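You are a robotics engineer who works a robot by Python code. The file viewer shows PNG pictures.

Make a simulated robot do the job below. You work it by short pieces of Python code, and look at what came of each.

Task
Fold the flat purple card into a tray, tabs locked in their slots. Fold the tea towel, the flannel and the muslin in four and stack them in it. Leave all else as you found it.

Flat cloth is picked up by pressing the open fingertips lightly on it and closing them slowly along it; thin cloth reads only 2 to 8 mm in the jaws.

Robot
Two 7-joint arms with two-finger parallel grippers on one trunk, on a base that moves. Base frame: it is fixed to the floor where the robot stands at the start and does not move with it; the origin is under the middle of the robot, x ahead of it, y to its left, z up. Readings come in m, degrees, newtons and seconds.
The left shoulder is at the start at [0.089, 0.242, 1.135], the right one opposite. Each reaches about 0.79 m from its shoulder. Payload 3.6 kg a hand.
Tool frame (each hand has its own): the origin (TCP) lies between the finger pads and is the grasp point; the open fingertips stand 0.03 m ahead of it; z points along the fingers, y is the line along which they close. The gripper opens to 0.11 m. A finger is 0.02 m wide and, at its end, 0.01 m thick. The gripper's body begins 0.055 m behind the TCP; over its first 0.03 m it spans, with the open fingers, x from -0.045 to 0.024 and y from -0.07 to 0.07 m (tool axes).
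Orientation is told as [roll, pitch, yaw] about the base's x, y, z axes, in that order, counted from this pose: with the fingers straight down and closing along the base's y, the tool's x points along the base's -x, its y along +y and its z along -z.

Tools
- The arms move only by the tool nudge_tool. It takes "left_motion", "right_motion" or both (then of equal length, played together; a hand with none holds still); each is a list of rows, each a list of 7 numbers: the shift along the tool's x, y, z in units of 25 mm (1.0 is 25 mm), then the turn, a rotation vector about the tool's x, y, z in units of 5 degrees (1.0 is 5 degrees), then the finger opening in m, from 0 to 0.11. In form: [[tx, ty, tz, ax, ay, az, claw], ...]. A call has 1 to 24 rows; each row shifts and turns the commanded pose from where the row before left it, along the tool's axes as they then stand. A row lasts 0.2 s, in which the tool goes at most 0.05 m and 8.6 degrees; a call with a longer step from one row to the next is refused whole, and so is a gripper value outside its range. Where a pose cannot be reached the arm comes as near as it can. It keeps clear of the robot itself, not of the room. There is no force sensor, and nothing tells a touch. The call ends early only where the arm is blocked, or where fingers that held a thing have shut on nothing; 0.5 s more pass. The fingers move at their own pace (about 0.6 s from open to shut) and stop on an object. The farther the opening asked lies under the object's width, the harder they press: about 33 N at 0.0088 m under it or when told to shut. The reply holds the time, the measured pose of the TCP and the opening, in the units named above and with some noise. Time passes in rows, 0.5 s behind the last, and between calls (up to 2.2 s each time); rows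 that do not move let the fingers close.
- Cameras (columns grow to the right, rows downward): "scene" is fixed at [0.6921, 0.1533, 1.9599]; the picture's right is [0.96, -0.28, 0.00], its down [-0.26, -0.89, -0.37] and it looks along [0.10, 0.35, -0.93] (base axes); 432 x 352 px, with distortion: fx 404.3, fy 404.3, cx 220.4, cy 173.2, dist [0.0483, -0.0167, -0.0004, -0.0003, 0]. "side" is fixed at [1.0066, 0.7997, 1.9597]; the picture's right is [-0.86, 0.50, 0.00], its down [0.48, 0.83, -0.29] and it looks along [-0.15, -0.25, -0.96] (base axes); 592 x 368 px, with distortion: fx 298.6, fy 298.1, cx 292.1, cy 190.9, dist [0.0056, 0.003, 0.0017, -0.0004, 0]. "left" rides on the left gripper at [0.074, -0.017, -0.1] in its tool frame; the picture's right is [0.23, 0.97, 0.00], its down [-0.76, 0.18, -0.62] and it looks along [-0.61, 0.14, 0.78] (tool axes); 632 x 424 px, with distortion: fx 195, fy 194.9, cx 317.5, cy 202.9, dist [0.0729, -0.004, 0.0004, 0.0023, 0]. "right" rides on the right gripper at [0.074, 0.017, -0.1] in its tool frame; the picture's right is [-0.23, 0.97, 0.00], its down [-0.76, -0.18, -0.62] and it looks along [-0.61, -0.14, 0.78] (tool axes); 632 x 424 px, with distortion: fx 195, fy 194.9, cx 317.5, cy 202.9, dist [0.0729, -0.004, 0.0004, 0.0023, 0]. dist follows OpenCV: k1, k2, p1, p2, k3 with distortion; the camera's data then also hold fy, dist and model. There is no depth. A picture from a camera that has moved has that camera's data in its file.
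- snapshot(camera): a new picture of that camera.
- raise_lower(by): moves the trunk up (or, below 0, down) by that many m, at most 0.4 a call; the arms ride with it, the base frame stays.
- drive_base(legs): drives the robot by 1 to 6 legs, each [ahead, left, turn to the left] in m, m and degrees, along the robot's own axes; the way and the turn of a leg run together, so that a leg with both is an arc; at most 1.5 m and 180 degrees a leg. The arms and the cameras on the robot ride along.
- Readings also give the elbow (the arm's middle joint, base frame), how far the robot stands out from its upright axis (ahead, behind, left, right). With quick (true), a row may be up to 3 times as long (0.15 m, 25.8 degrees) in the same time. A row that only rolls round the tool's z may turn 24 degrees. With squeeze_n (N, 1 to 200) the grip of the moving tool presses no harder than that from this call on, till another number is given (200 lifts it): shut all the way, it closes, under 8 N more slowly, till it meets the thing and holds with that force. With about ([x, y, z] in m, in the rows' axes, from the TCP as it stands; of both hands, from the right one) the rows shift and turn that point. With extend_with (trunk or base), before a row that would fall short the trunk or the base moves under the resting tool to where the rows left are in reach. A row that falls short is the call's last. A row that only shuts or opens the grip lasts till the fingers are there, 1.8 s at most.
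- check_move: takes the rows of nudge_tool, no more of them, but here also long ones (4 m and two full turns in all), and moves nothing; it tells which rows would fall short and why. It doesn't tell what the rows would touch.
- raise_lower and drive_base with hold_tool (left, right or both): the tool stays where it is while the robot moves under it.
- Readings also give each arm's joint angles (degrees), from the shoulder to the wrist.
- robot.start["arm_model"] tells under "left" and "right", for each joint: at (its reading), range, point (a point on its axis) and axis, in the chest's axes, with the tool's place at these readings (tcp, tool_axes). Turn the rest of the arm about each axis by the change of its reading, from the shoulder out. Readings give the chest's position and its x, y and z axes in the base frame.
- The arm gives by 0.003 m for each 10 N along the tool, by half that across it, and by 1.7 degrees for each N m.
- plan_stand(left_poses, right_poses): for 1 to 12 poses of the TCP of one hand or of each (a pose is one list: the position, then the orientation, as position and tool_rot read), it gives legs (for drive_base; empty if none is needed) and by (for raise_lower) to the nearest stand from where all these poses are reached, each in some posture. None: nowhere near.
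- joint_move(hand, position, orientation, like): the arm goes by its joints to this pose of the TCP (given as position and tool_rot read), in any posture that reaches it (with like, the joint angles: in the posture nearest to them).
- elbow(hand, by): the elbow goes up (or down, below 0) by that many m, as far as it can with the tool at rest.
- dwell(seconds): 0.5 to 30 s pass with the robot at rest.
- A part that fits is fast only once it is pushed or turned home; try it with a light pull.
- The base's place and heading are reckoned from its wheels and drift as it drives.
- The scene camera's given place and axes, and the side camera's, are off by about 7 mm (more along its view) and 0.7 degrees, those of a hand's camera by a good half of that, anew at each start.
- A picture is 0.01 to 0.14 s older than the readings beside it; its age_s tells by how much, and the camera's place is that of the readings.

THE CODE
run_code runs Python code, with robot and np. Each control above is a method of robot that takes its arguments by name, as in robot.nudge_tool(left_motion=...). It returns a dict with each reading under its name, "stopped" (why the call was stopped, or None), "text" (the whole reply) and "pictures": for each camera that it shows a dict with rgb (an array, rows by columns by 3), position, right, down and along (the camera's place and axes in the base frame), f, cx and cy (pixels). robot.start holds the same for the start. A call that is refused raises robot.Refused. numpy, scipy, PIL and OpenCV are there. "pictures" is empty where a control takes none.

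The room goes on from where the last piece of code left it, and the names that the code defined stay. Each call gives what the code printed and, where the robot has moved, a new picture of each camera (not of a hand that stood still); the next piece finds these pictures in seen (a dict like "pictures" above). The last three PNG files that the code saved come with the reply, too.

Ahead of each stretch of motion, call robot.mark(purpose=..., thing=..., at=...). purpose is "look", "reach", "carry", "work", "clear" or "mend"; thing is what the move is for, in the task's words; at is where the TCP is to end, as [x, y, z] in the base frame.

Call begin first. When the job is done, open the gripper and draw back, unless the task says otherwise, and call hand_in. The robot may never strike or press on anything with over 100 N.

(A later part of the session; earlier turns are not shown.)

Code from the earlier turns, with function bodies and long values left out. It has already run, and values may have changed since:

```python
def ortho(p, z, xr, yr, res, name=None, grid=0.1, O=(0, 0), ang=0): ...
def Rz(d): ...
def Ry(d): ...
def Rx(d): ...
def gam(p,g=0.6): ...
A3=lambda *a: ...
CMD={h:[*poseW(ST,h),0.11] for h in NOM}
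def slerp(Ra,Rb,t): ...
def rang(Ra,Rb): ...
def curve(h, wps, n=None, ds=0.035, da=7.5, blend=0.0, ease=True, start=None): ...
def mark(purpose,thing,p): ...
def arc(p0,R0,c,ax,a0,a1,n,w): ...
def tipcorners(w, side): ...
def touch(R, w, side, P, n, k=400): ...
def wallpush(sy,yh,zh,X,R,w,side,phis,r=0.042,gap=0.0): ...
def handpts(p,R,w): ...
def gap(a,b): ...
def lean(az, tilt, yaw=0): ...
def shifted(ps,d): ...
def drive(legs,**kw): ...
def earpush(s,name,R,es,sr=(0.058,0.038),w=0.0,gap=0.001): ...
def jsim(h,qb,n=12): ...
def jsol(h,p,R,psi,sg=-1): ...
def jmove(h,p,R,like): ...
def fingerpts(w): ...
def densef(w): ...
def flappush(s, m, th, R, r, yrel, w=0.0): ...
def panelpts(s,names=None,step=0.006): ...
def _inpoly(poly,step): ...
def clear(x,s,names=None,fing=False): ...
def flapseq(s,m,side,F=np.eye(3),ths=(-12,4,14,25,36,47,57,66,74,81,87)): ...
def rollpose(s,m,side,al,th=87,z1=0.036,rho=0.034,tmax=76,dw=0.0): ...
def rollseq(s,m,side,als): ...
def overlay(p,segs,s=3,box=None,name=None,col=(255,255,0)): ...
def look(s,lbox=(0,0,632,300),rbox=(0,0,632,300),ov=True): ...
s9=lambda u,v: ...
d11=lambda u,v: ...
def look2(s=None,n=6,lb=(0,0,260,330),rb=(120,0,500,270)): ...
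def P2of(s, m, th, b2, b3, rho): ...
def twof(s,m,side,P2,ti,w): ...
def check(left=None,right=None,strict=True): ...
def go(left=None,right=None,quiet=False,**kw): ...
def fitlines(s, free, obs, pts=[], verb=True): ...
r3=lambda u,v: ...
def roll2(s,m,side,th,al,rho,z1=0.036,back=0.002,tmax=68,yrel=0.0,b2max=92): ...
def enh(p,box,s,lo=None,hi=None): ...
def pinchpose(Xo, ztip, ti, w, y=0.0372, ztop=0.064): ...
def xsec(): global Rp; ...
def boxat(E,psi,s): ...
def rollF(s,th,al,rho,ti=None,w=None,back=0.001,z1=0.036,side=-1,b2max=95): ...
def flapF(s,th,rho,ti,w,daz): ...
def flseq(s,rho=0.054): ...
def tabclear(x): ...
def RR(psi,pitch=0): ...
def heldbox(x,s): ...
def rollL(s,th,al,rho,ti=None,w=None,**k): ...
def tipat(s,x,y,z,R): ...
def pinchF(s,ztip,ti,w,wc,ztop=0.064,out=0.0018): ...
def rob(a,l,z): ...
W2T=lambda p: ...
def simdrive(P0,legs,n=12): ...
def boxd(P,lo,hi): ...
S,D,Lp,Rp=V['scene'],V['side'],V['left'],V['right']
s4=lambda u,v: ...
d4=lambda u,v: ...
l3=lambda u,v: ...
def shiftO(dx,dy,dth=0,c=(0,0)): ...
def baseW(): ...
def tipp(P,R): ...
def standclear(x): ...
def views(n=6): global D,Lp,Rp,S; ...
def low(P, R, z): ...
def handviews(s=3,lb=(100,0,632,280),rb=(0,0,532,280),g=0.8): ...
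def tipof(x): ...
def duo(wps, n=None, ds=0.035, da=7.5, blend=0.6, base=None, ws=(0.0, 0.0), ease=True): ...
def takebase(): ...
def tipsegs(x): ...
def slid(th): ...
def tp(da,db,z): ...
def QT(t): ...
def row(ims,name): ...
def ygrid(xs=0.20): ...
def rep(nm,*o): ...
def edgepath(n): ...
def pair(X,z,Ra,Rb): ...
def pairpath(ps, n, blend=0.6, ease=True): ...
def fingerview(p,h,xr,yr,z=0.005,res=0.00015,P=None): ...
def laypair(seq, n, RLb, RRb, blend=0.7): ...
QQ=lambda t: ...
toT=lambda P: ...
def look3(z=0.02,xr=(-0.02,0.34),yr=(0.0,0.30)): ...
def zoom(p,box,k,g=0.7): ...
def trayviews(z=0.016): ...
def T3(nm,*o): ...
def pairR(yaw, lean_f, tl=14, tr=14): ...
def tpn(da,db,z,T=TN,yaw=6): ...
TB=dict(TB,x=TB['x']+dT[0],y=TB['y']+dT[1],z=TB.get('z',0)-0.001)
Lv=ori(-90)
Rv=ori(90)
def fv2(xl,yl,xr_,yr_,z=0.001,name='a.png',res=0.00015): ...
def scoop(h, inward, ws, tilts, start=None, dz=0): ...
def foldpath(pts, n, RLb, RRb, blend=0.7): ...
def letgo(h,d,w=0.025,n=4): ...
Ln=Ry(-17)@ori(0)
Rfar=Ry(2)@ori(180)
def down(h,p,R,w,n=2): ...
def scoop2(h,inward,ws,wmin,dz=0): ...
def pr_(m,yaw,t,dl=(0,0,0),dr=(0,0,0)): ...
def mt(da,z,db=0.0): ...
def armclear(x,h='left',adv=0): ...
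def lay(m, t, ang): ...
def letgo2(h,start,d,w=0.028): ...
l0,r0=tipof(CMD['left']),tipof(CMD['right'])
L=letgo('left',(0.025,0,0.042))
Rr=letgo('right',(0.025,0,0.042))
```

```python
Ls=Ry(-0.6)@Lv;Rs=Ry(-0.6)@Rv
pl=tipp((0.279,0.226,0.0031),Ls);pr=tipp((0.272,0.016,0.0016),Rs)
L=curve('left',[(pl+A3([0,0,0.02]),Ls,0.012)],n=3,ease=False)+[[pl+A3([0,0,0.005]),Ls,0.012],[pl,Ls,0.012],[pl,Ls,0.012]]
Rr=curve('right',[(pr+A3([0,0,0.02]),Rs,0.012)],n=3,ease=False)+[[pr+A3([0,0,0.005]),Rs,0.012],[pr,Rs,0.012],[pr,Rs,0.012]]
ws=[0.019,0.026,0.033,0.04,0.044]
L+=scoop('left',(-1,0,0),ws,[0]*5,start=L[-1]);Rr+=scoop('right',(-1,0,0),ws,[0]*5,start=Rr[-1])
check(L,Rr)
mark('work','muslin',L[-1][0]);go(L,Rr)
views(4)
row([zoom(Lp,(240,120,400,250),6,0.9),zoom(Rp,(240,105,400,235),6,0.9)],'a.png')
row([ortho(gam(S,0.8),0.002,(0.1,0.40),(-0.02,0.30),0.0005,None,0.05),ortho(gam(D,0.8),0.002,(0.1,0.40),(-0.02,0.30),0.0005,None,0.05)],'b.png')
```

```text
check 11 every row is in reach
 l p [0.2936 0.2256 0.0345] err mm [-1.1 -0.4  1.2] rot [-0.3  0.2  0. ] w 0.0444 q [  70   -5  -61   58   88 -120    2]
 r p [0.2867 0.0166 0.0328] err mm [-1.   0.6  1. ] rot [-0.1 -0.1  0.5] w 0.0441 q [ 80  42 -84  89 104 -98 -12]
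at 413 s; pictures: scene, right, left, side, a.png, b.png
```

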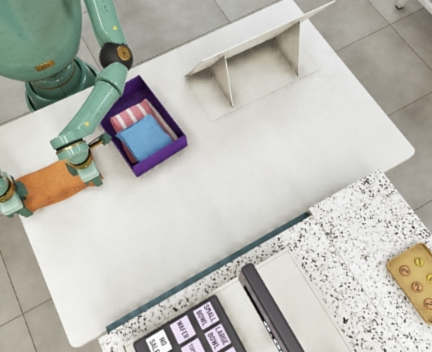

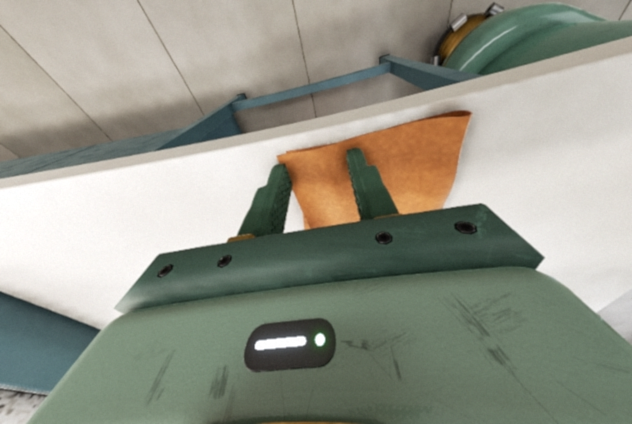

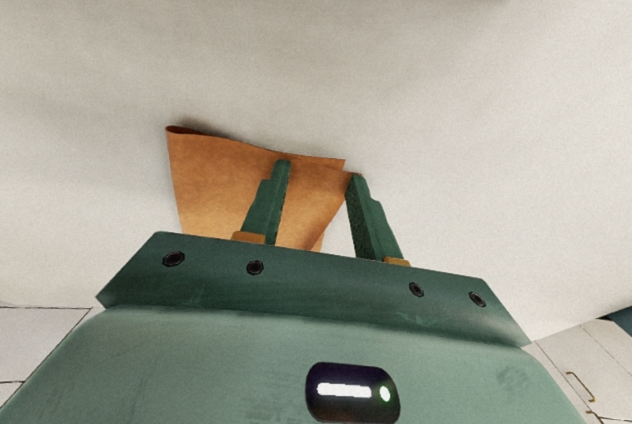

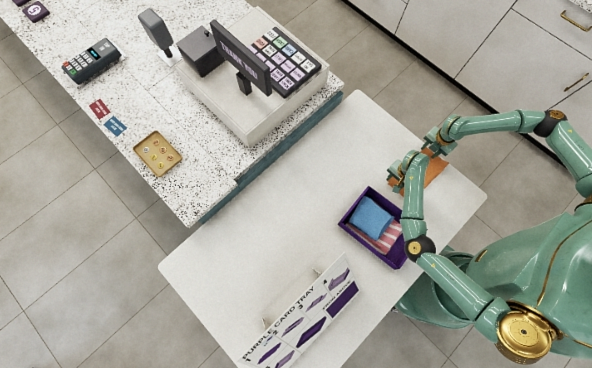

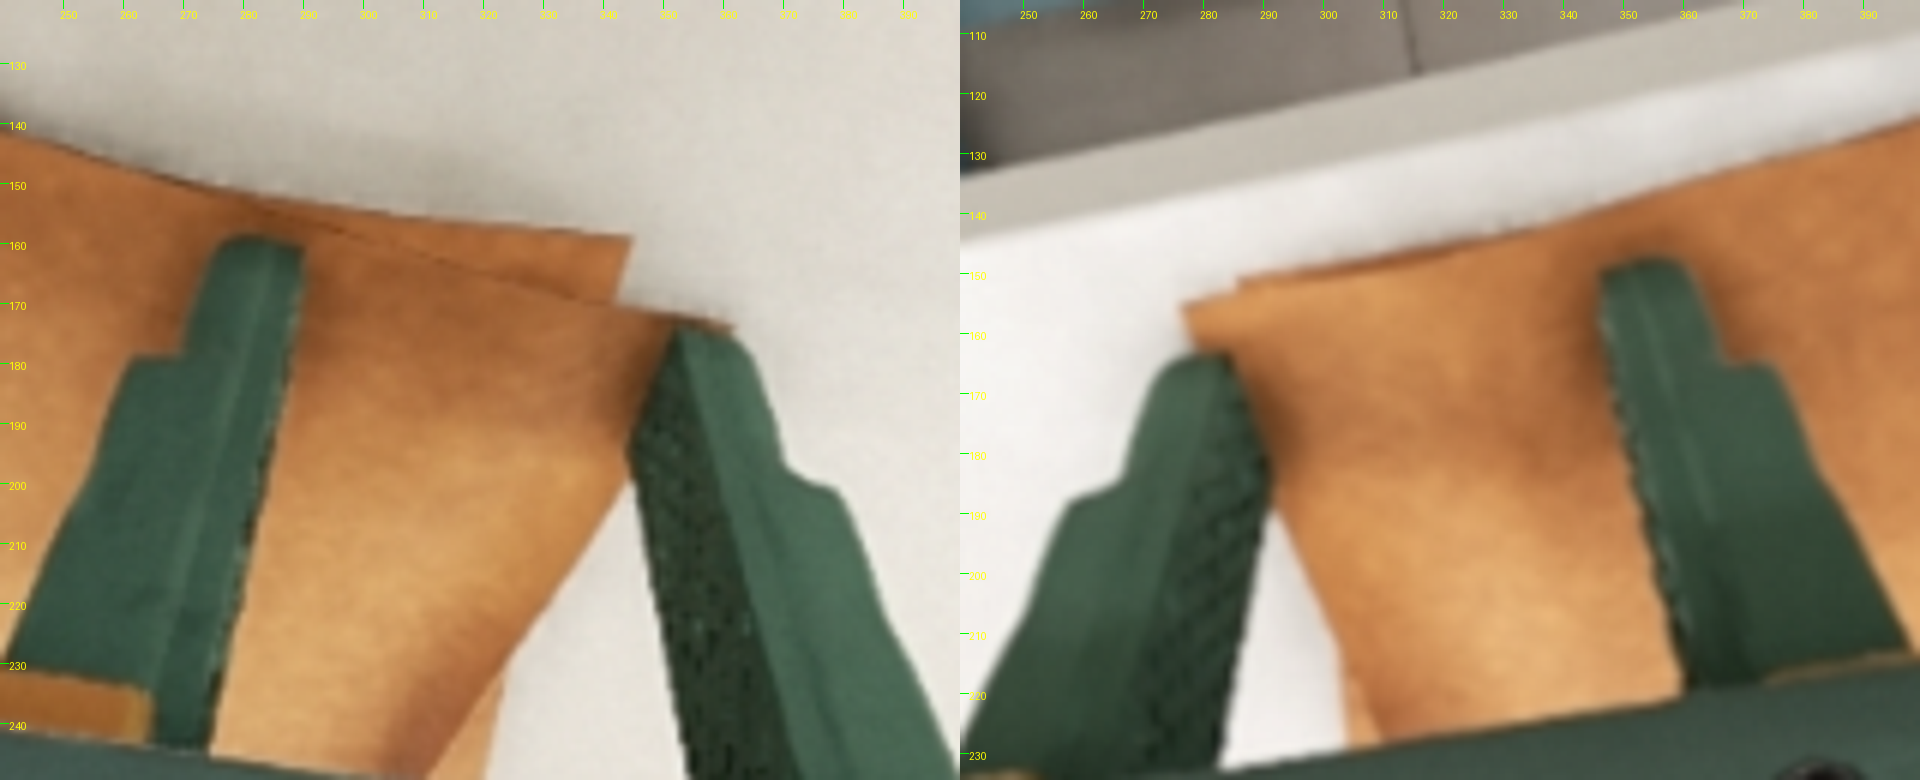

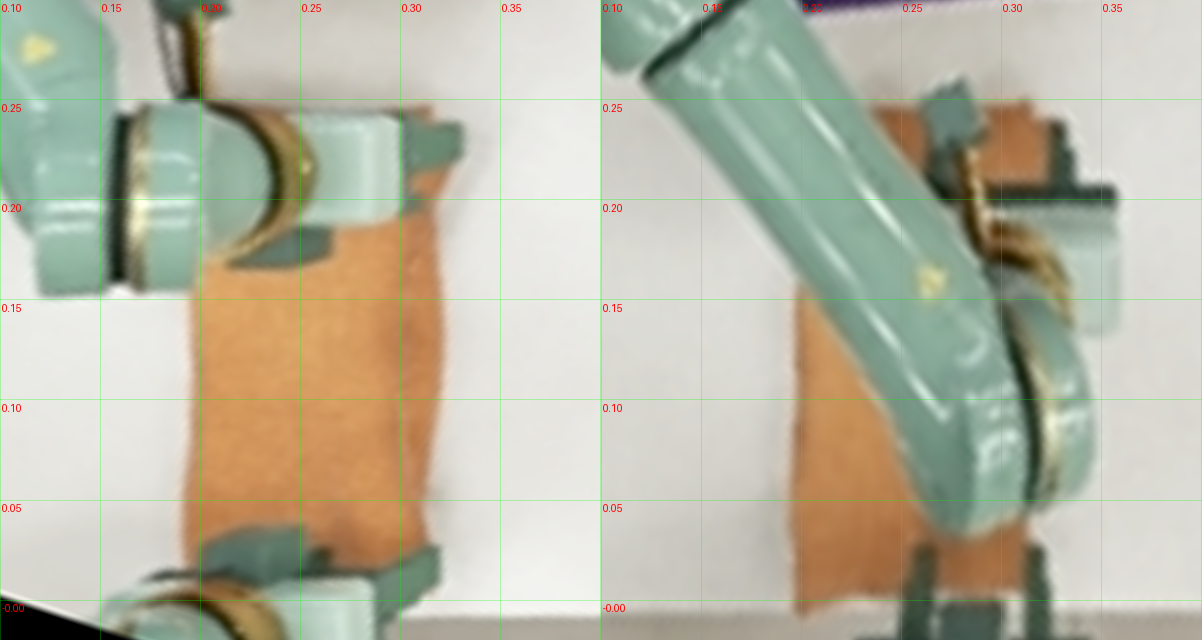

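```python
Ln1=Rx(-1.5)@Ln;Rf1=Rx(-1.5)@Rfar
pL,pR=CMD['left'][0],CMD['right'][0]
L=curve('left',[(pL+A3([0,0,0.03]),Ls,0.046),(tipp((0.212,0.221,0.04),Ln1),Ln1,0.052)],n=14,blend=0.5)
mid=slerp(Rs,Rf1,0.55)
Rr=curve('right',[(pR+A3([0,0,0.03]),Rs,0.046),(tipp((0.31,0.10,0.05),mid),mid,0.05),(tipp((0.297,0.221,0.04),Rf1),Rf1,0.052)],n=14,blend=0.5)
print([round(float(gap(a,b)),3) for a,b in zip(L,Rr)])
print(max(round(rang(a[1],b[1]),1) for a,b in zip(L,L[1:])),max(round(rang(a[1],b[1]),1) for a,b in zip(Rr,Rr[1:])))
print([clear(a,TB,fing=True)[0] for a in L],[round(float(tipof(a)[2]),3) for a in L[:4]])
check(L,Rr)
mark('reach','muslin',Rr[-1][0]);go(L,Rr)
views(4)
fv2((0.17,0.27),(0.17,0.27),(0.24,0.34),(0.17,0.27),0.001,'b.png',0.00013)
row([ortho(gam(S,0.8),0.002,(0.1,0.40),(-0.02,0.30),0.0005,None,0.05),ortho(gam(Rp,0.8),0.002,(0.1,0.40),(-0.02,0.30),0.0005,None,0.05)],'a.png')
```

```text
[0.12, 0.113, 0.101, 0.088, 0.077, 0.068, 0.06, 0.054, 0.042, 0.032, 0.03, 0.028, 0.028, 0.031]
7.5 7.4
[0.07, 0.082, 0.079, 0.077, 0.073, 0.068, 0.064, 0.06, 0.057, 0.054, 0.052, 0.051, 0.05, 0.05] [0.02, 0.034, 0.034, 0.035]
check 14 every row is in reach
 l p [0.2031 0.2223 0.0678] err mm [-0.1  0.5 -0.9] rot [-0.3  0.1  0.1] w 0.0504 q [  62    6  -68  101   85 -133  124]
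 r p [0.2968 0.2226 0.0693] err mm [-1.2  0.8 -0.7] rot [-0.1  0.   0.3] w 0.0501 q [  83    9  -80   70  109 -113  -83]
at 416 s; pictures: scene, right, left, side, b.png, a.png
```

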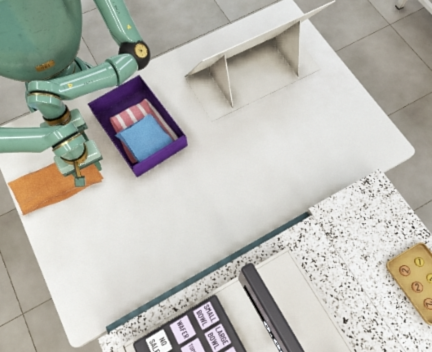

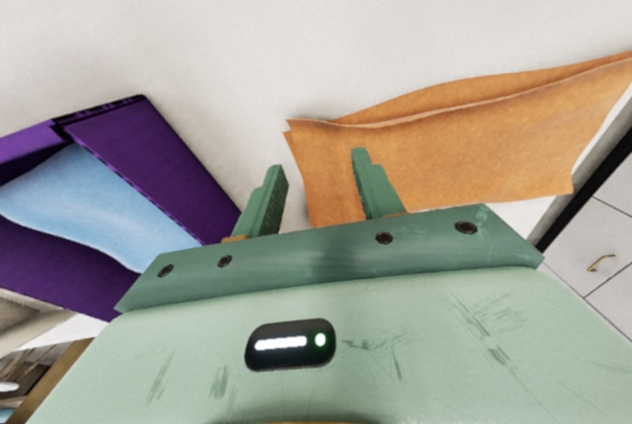

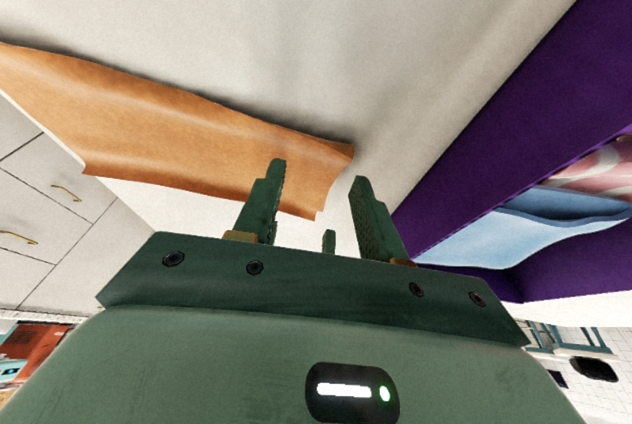

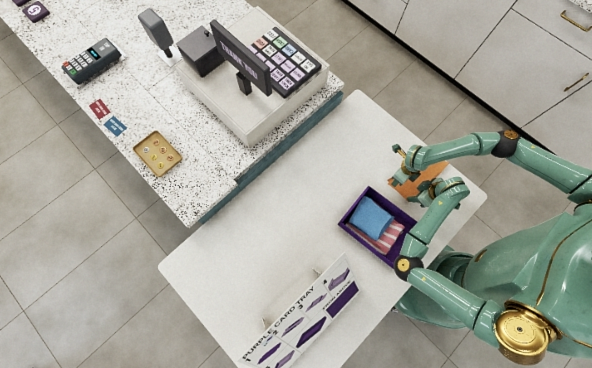

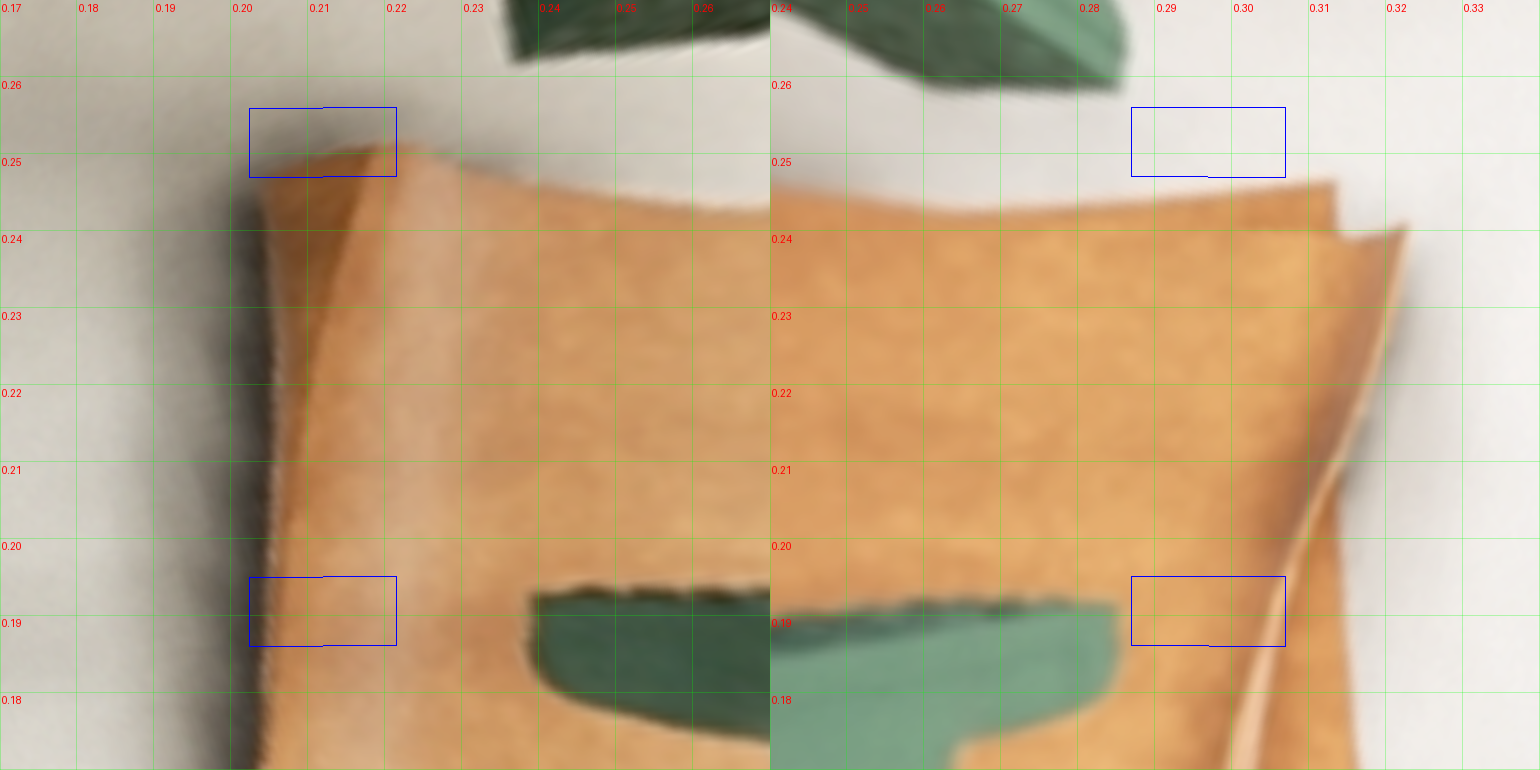

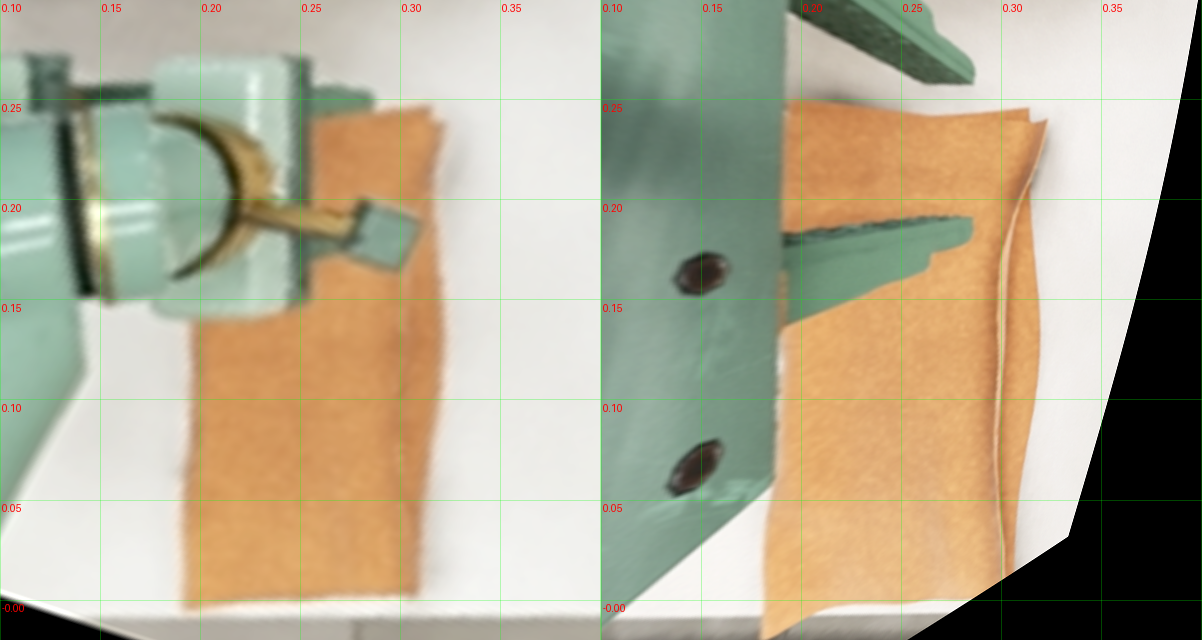

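```python
pl=low((0.217,0.2265,0),Ln1,0.002);pr=low((0.294,0.2250,0),Rf1,-0.0003)
L=down('left',pl,Ln1,0.046);Rr=down('right',pr,Rf1,0.046)
print([round(float(gap(a,b)),3) for a,b in zip(L,Rr)],clear(L[-1],TB,fing=True))
mark('reach','muslin',pr);go(L,Rr)
views(4)
fv2((0.17,0.27),(0.17,0.27),(0.24,0.34),(0.17,0.27),0.001,'b.png',0.00013)
rs=[robot.snapshot(camera='scene') for i in range(1)];print(list(rs[0].keys()))
```

```text
[0.027, 0.025, 0.025, 0.025] (0.027, 'body', 'wR')
 l p [0.2079 0.2275 0.0359] err mm [-0.4  0.3  2.3] rot [-0.  -0.2  0.1] w 0.0462 q [  59    6  -69   98   77 -126  117]
 r p [0.294  0.2263 0.0312] err mm [-1.   0.5  1. ] rot [-0.2 -0.1  0.2] w 0.0462 q [  78    7  -81   66  104 -109  -86]
['stopped', 'text', 'taken', 'pictures']
at 417 s; pictures: scene, right, left, side, b.png
```

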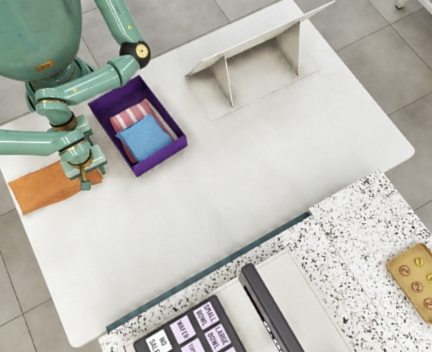

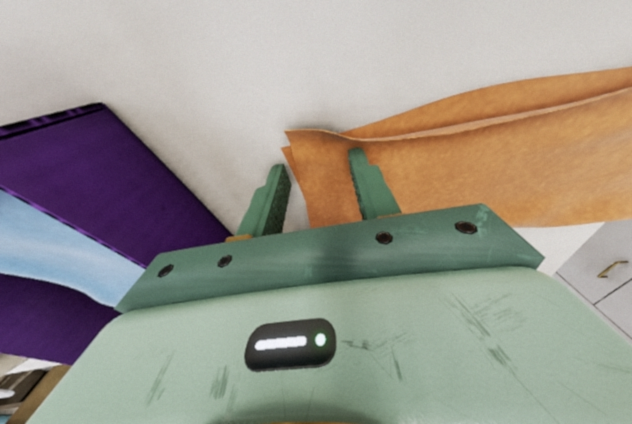

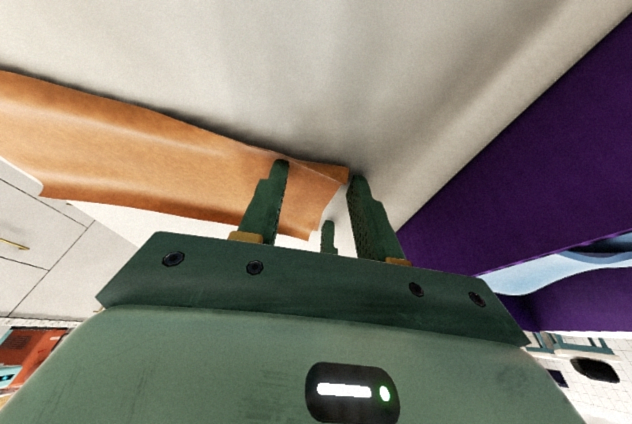

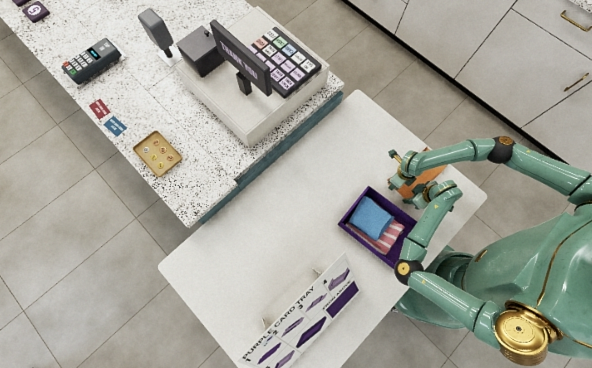

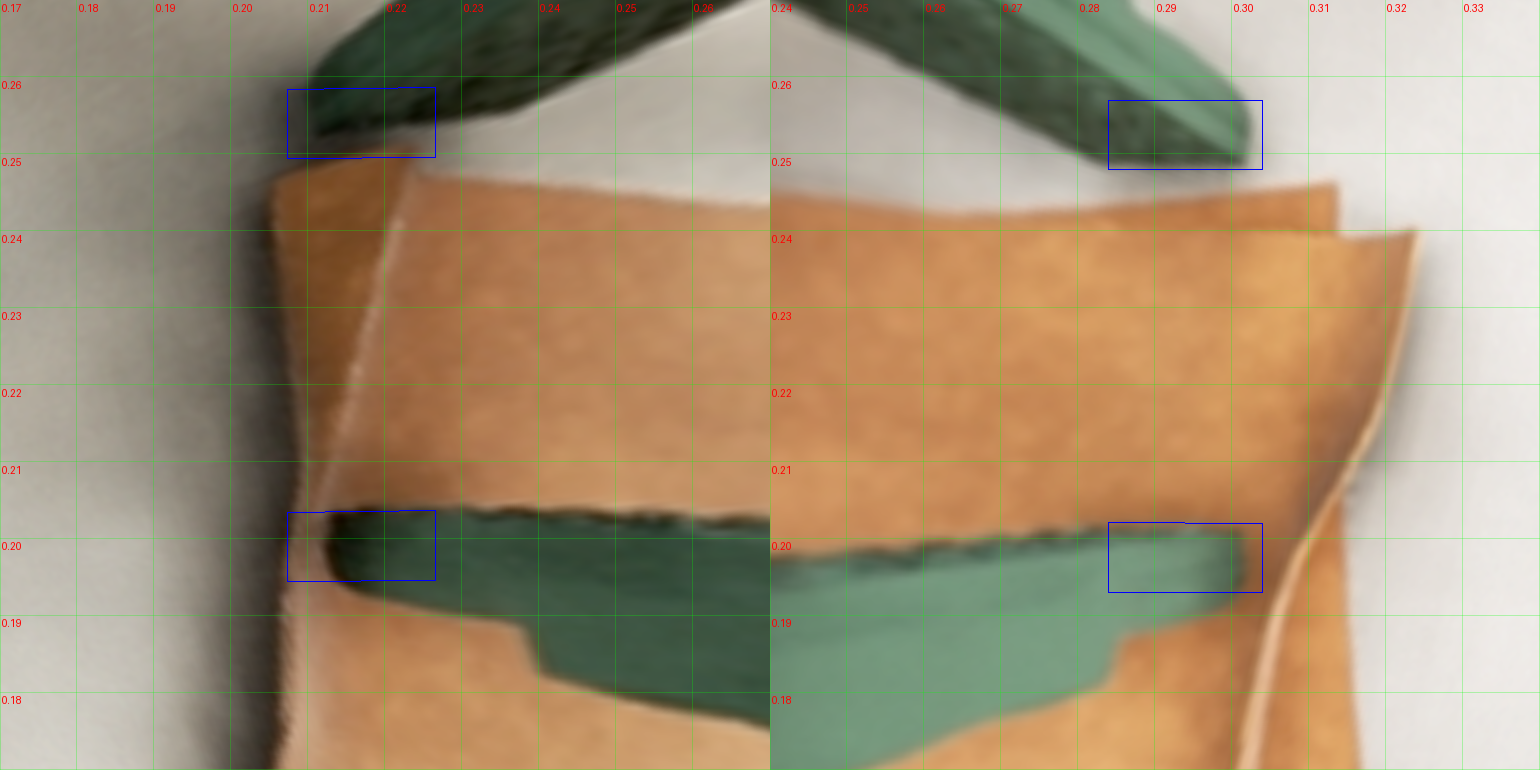

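```python
ws=[0.043,0.039,0.034,0.029,0.024]
L=scoop('left',(0,-1,0),ws,[-0.4,-0.3,-0.15,0.05,0.3],dz=0.0003);Rr=scoop('right',(0,-1,0),ws,[0,0.1,0.25,0.45,0.7],dz=-0.001)
go(L,Rr,squeeze_n=30)
views(4)
row([zoom(Lp,(250,120,400,270),6,0.9),zoom(Rp,(240,100,390,250),6,0.9)],'a.png')
```

```text
l p [0.2079 0.2176 0.0363] err mm [-0.3  1.2  2.2] rot [-0.3 -0.2  0.2] w 0.0237 q [  59    5  -69   97   76 -125  117]
 r p [0.2938 0.2169 0.0314] err mm [-1.2  1.7  2.1] rot [-0.1 -0.2  0.2] w 0.0240 q [  79    9  -81   68  104 -109  -86]
at 419 s; pictures: scene, right, left, side, a.png
```

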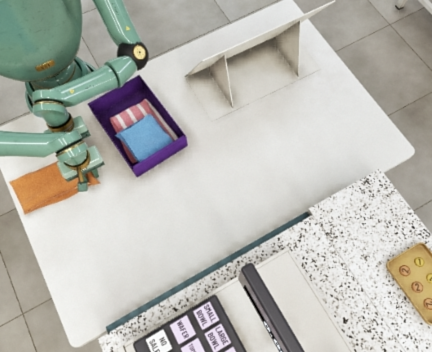

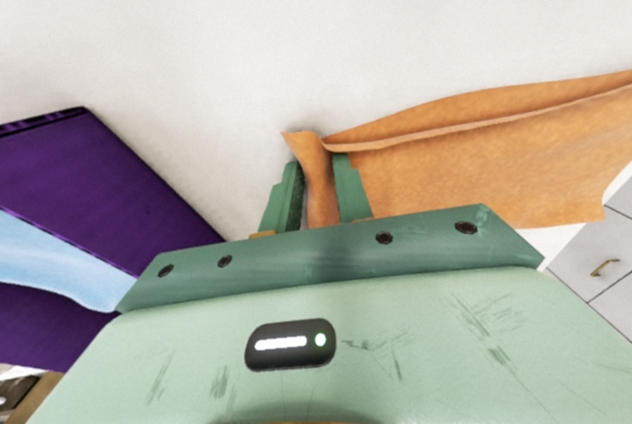

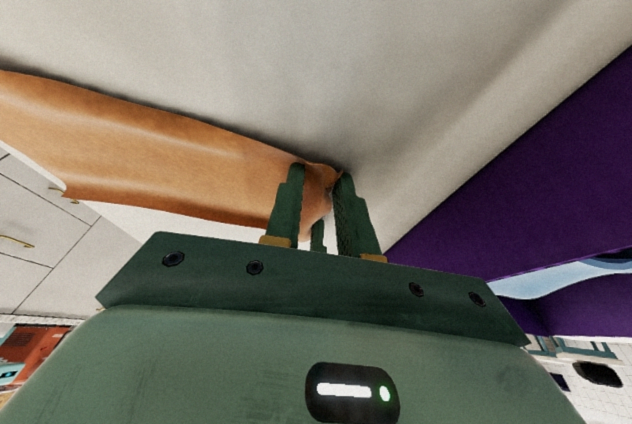

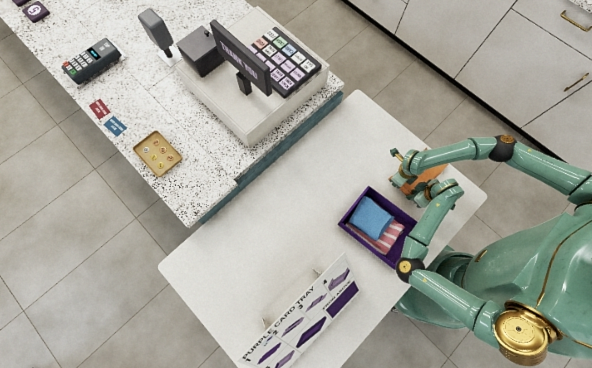

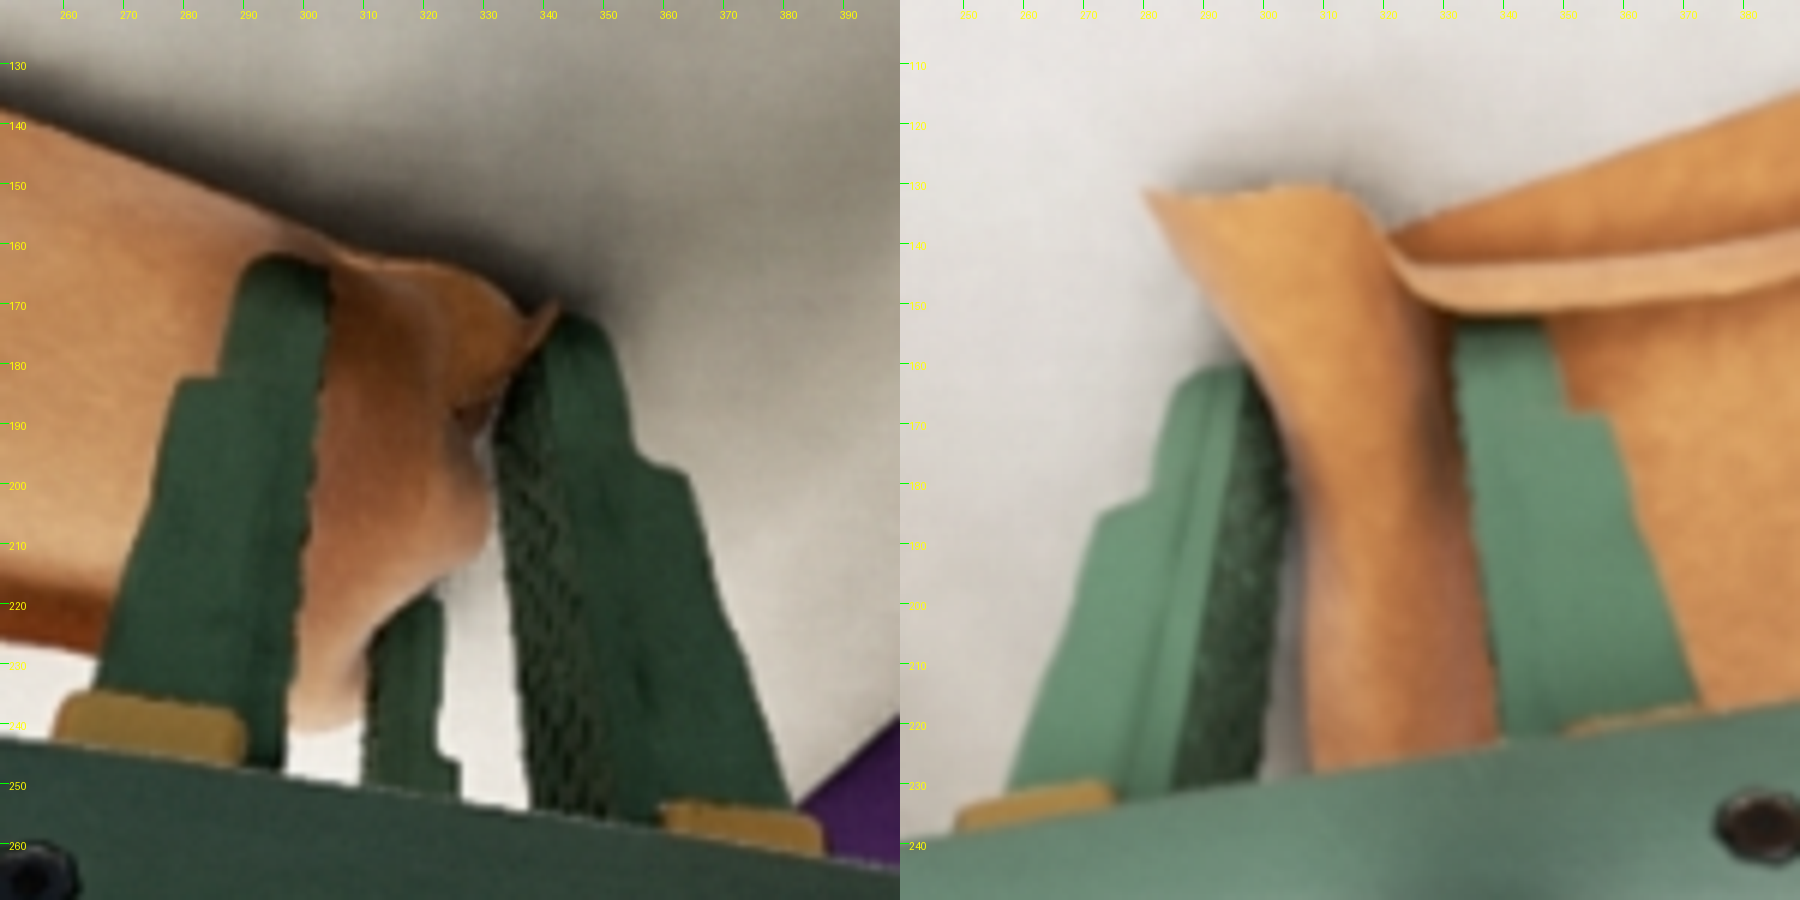

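```python
ws=[0.019,0.014,0.008,0.0,0.0]
L=scoop2('left',(0,-1,0),ws,0.004,dz=0.0006);Rr=scoop2('right',(0,-1,0),ws,0.004,dz=0.0004)
go(L,Rr,squeeze_n=30)
views(3)
row([zoom(Lp,(250,120,400,270),6,0.9),zoom(Rp,(240,100,390,250),6,0.9)],'a.png')
print(tipof(CMD['left']),tipof(CMD['right']))
```

```text
l p [0.2084 0.2073 0.0362] err mm [0.2 0.9 1.2] rot [-0.1 -0.2  0.3] w 0.0027 q [  59    3  -69   95   76 -125  117]
 r p [0.294  0.2065 0.0318] err mm [-1.1  1.4  1.7] rot [ 0.3 -0.1  0.3] w 0.0039 q [  78   11  -80   70  104 -109  -86]
[0.217  0.2055 0.0064] [0.294  0.204  0.0001]
at 420 s; pictures: scene, right, left, side, a.png
```

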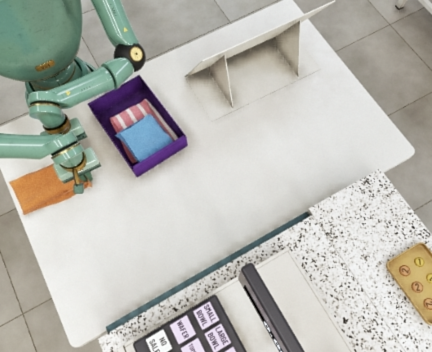

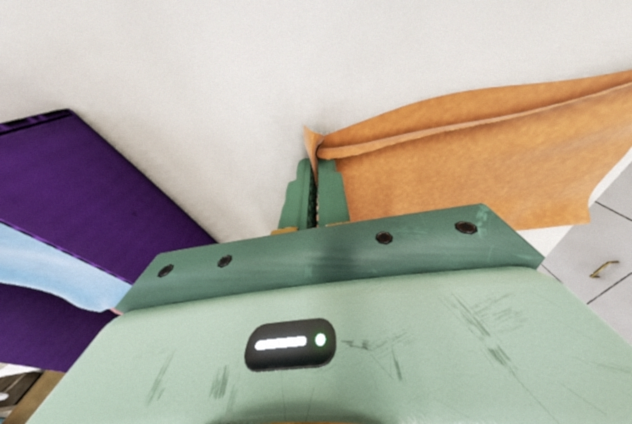

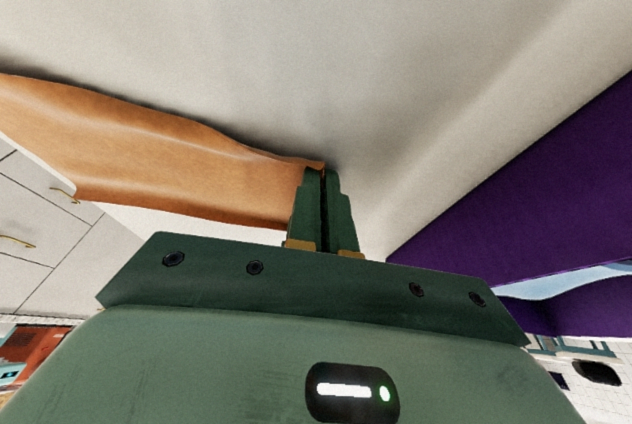

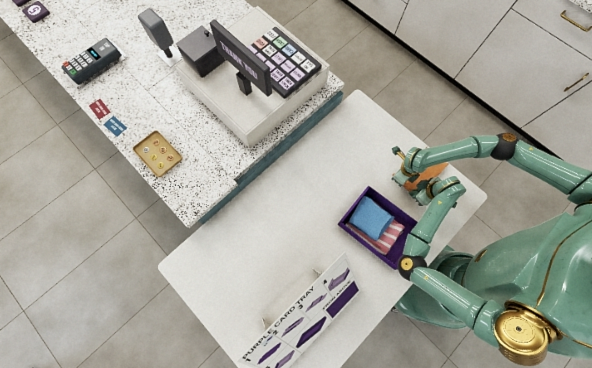

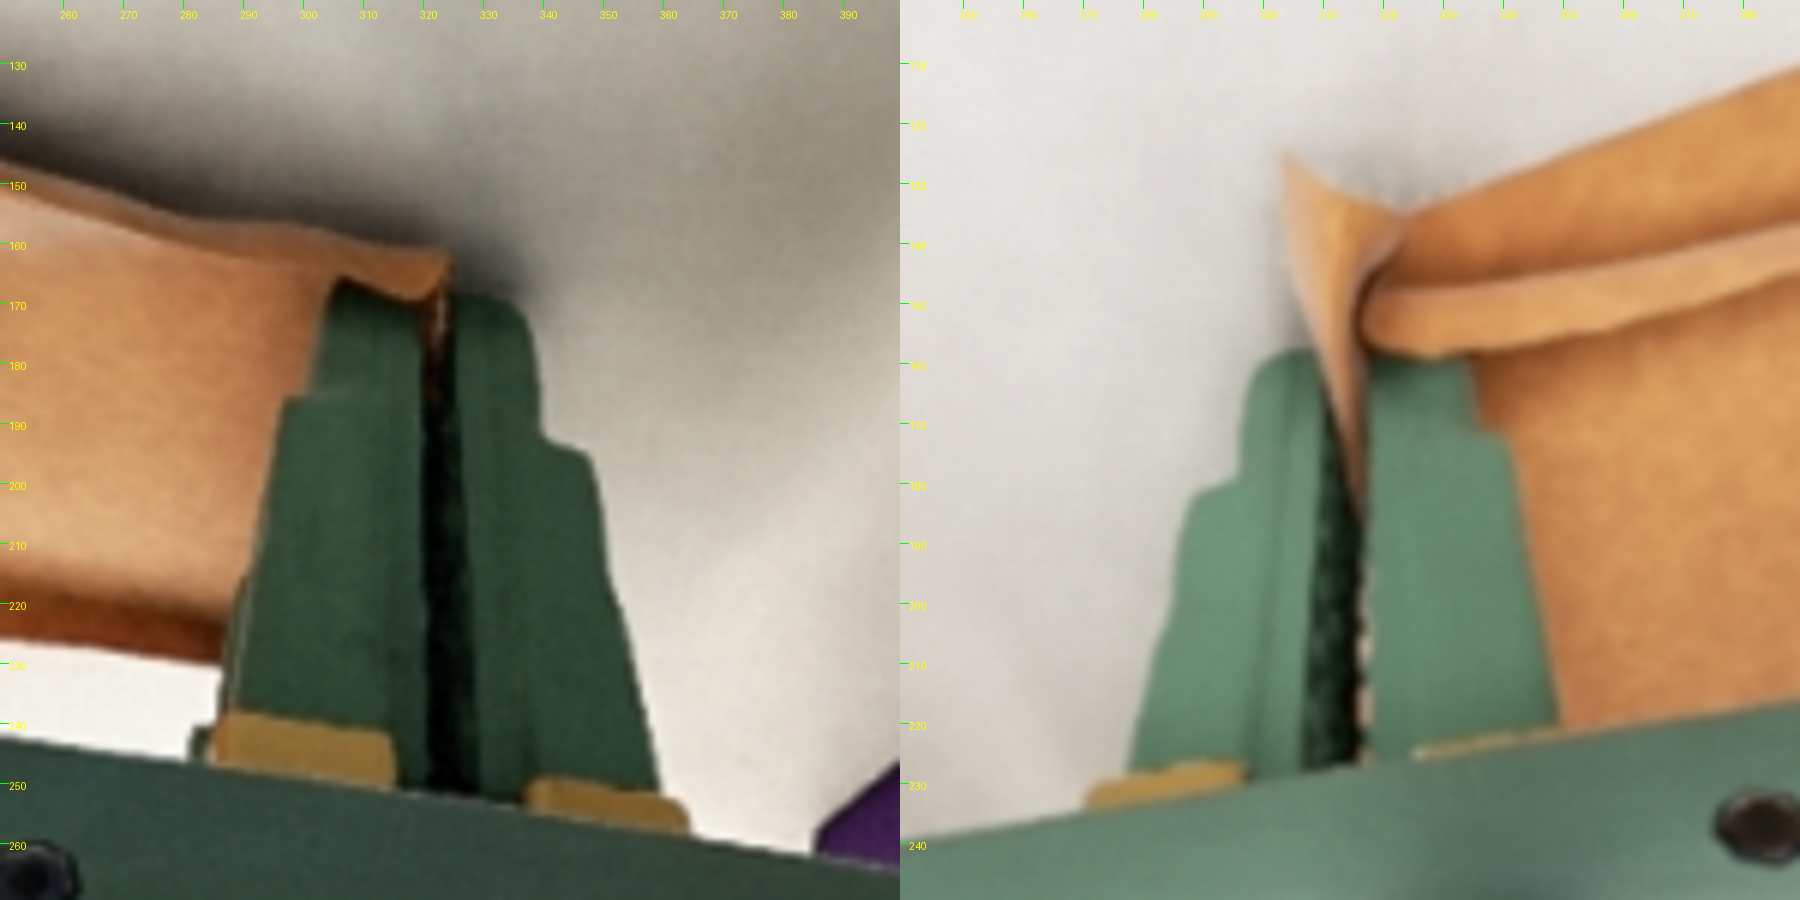

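```python
HS=0.0386
def pr_(m,yaw,t,dl=(0,0,0),dr=(0,0,0)):
    Qz=Rz(yaw);return (A3(m)+Qz@(A3([-HS,0.0007,0.003])+dl),A3(m)+Qz@(A3([HS,-0.0007,-0.003])+dr),Qz@Rx(t))
seq=[pr_((0.2555,0.203,0.04),0,-2),pr_((0.254,0.20,0.12),0,0)]
L,Rr=laypair(seq,6,Ln,Rfar)
print([round(float(gap(a,b)),3) for a,b in zip(L,Rr)])
check(L,Rr)
mark('carry','muslin',L[-1][0]);go(L,Rr)
views(3)
row([zoom(S,(0,120,130,230),7,0.8),zoom(D,(370,130,490,240),7,0.8)],'a.png')
row([zoom(Lp,(100,0,420,270),3,0.8),zoom(Rp,(220,0,540,270),3,0.8)],'b.png')
```

```text
[0.026, 0.026, 0.026, 0.026, 0.026, 0.026]
check 6 every row is in reach
 l p [0.2065 0.2017 0.1514] err mm [-0.1  1.  -0.3] rot [-0.3  0.2  0. ] w 0.0027 q [  78    2  -70   99  106 -140  136]
 r p [0.292  0.2001 0.1465] err mm [-1.7  0.8 -0.5] rot [0.1 0.  0.2] w 0.0036 q [  90   15  -79   79  122 -120  -76]
at 422 s; pictures: scene, right, left, side, a.png, b.png
```

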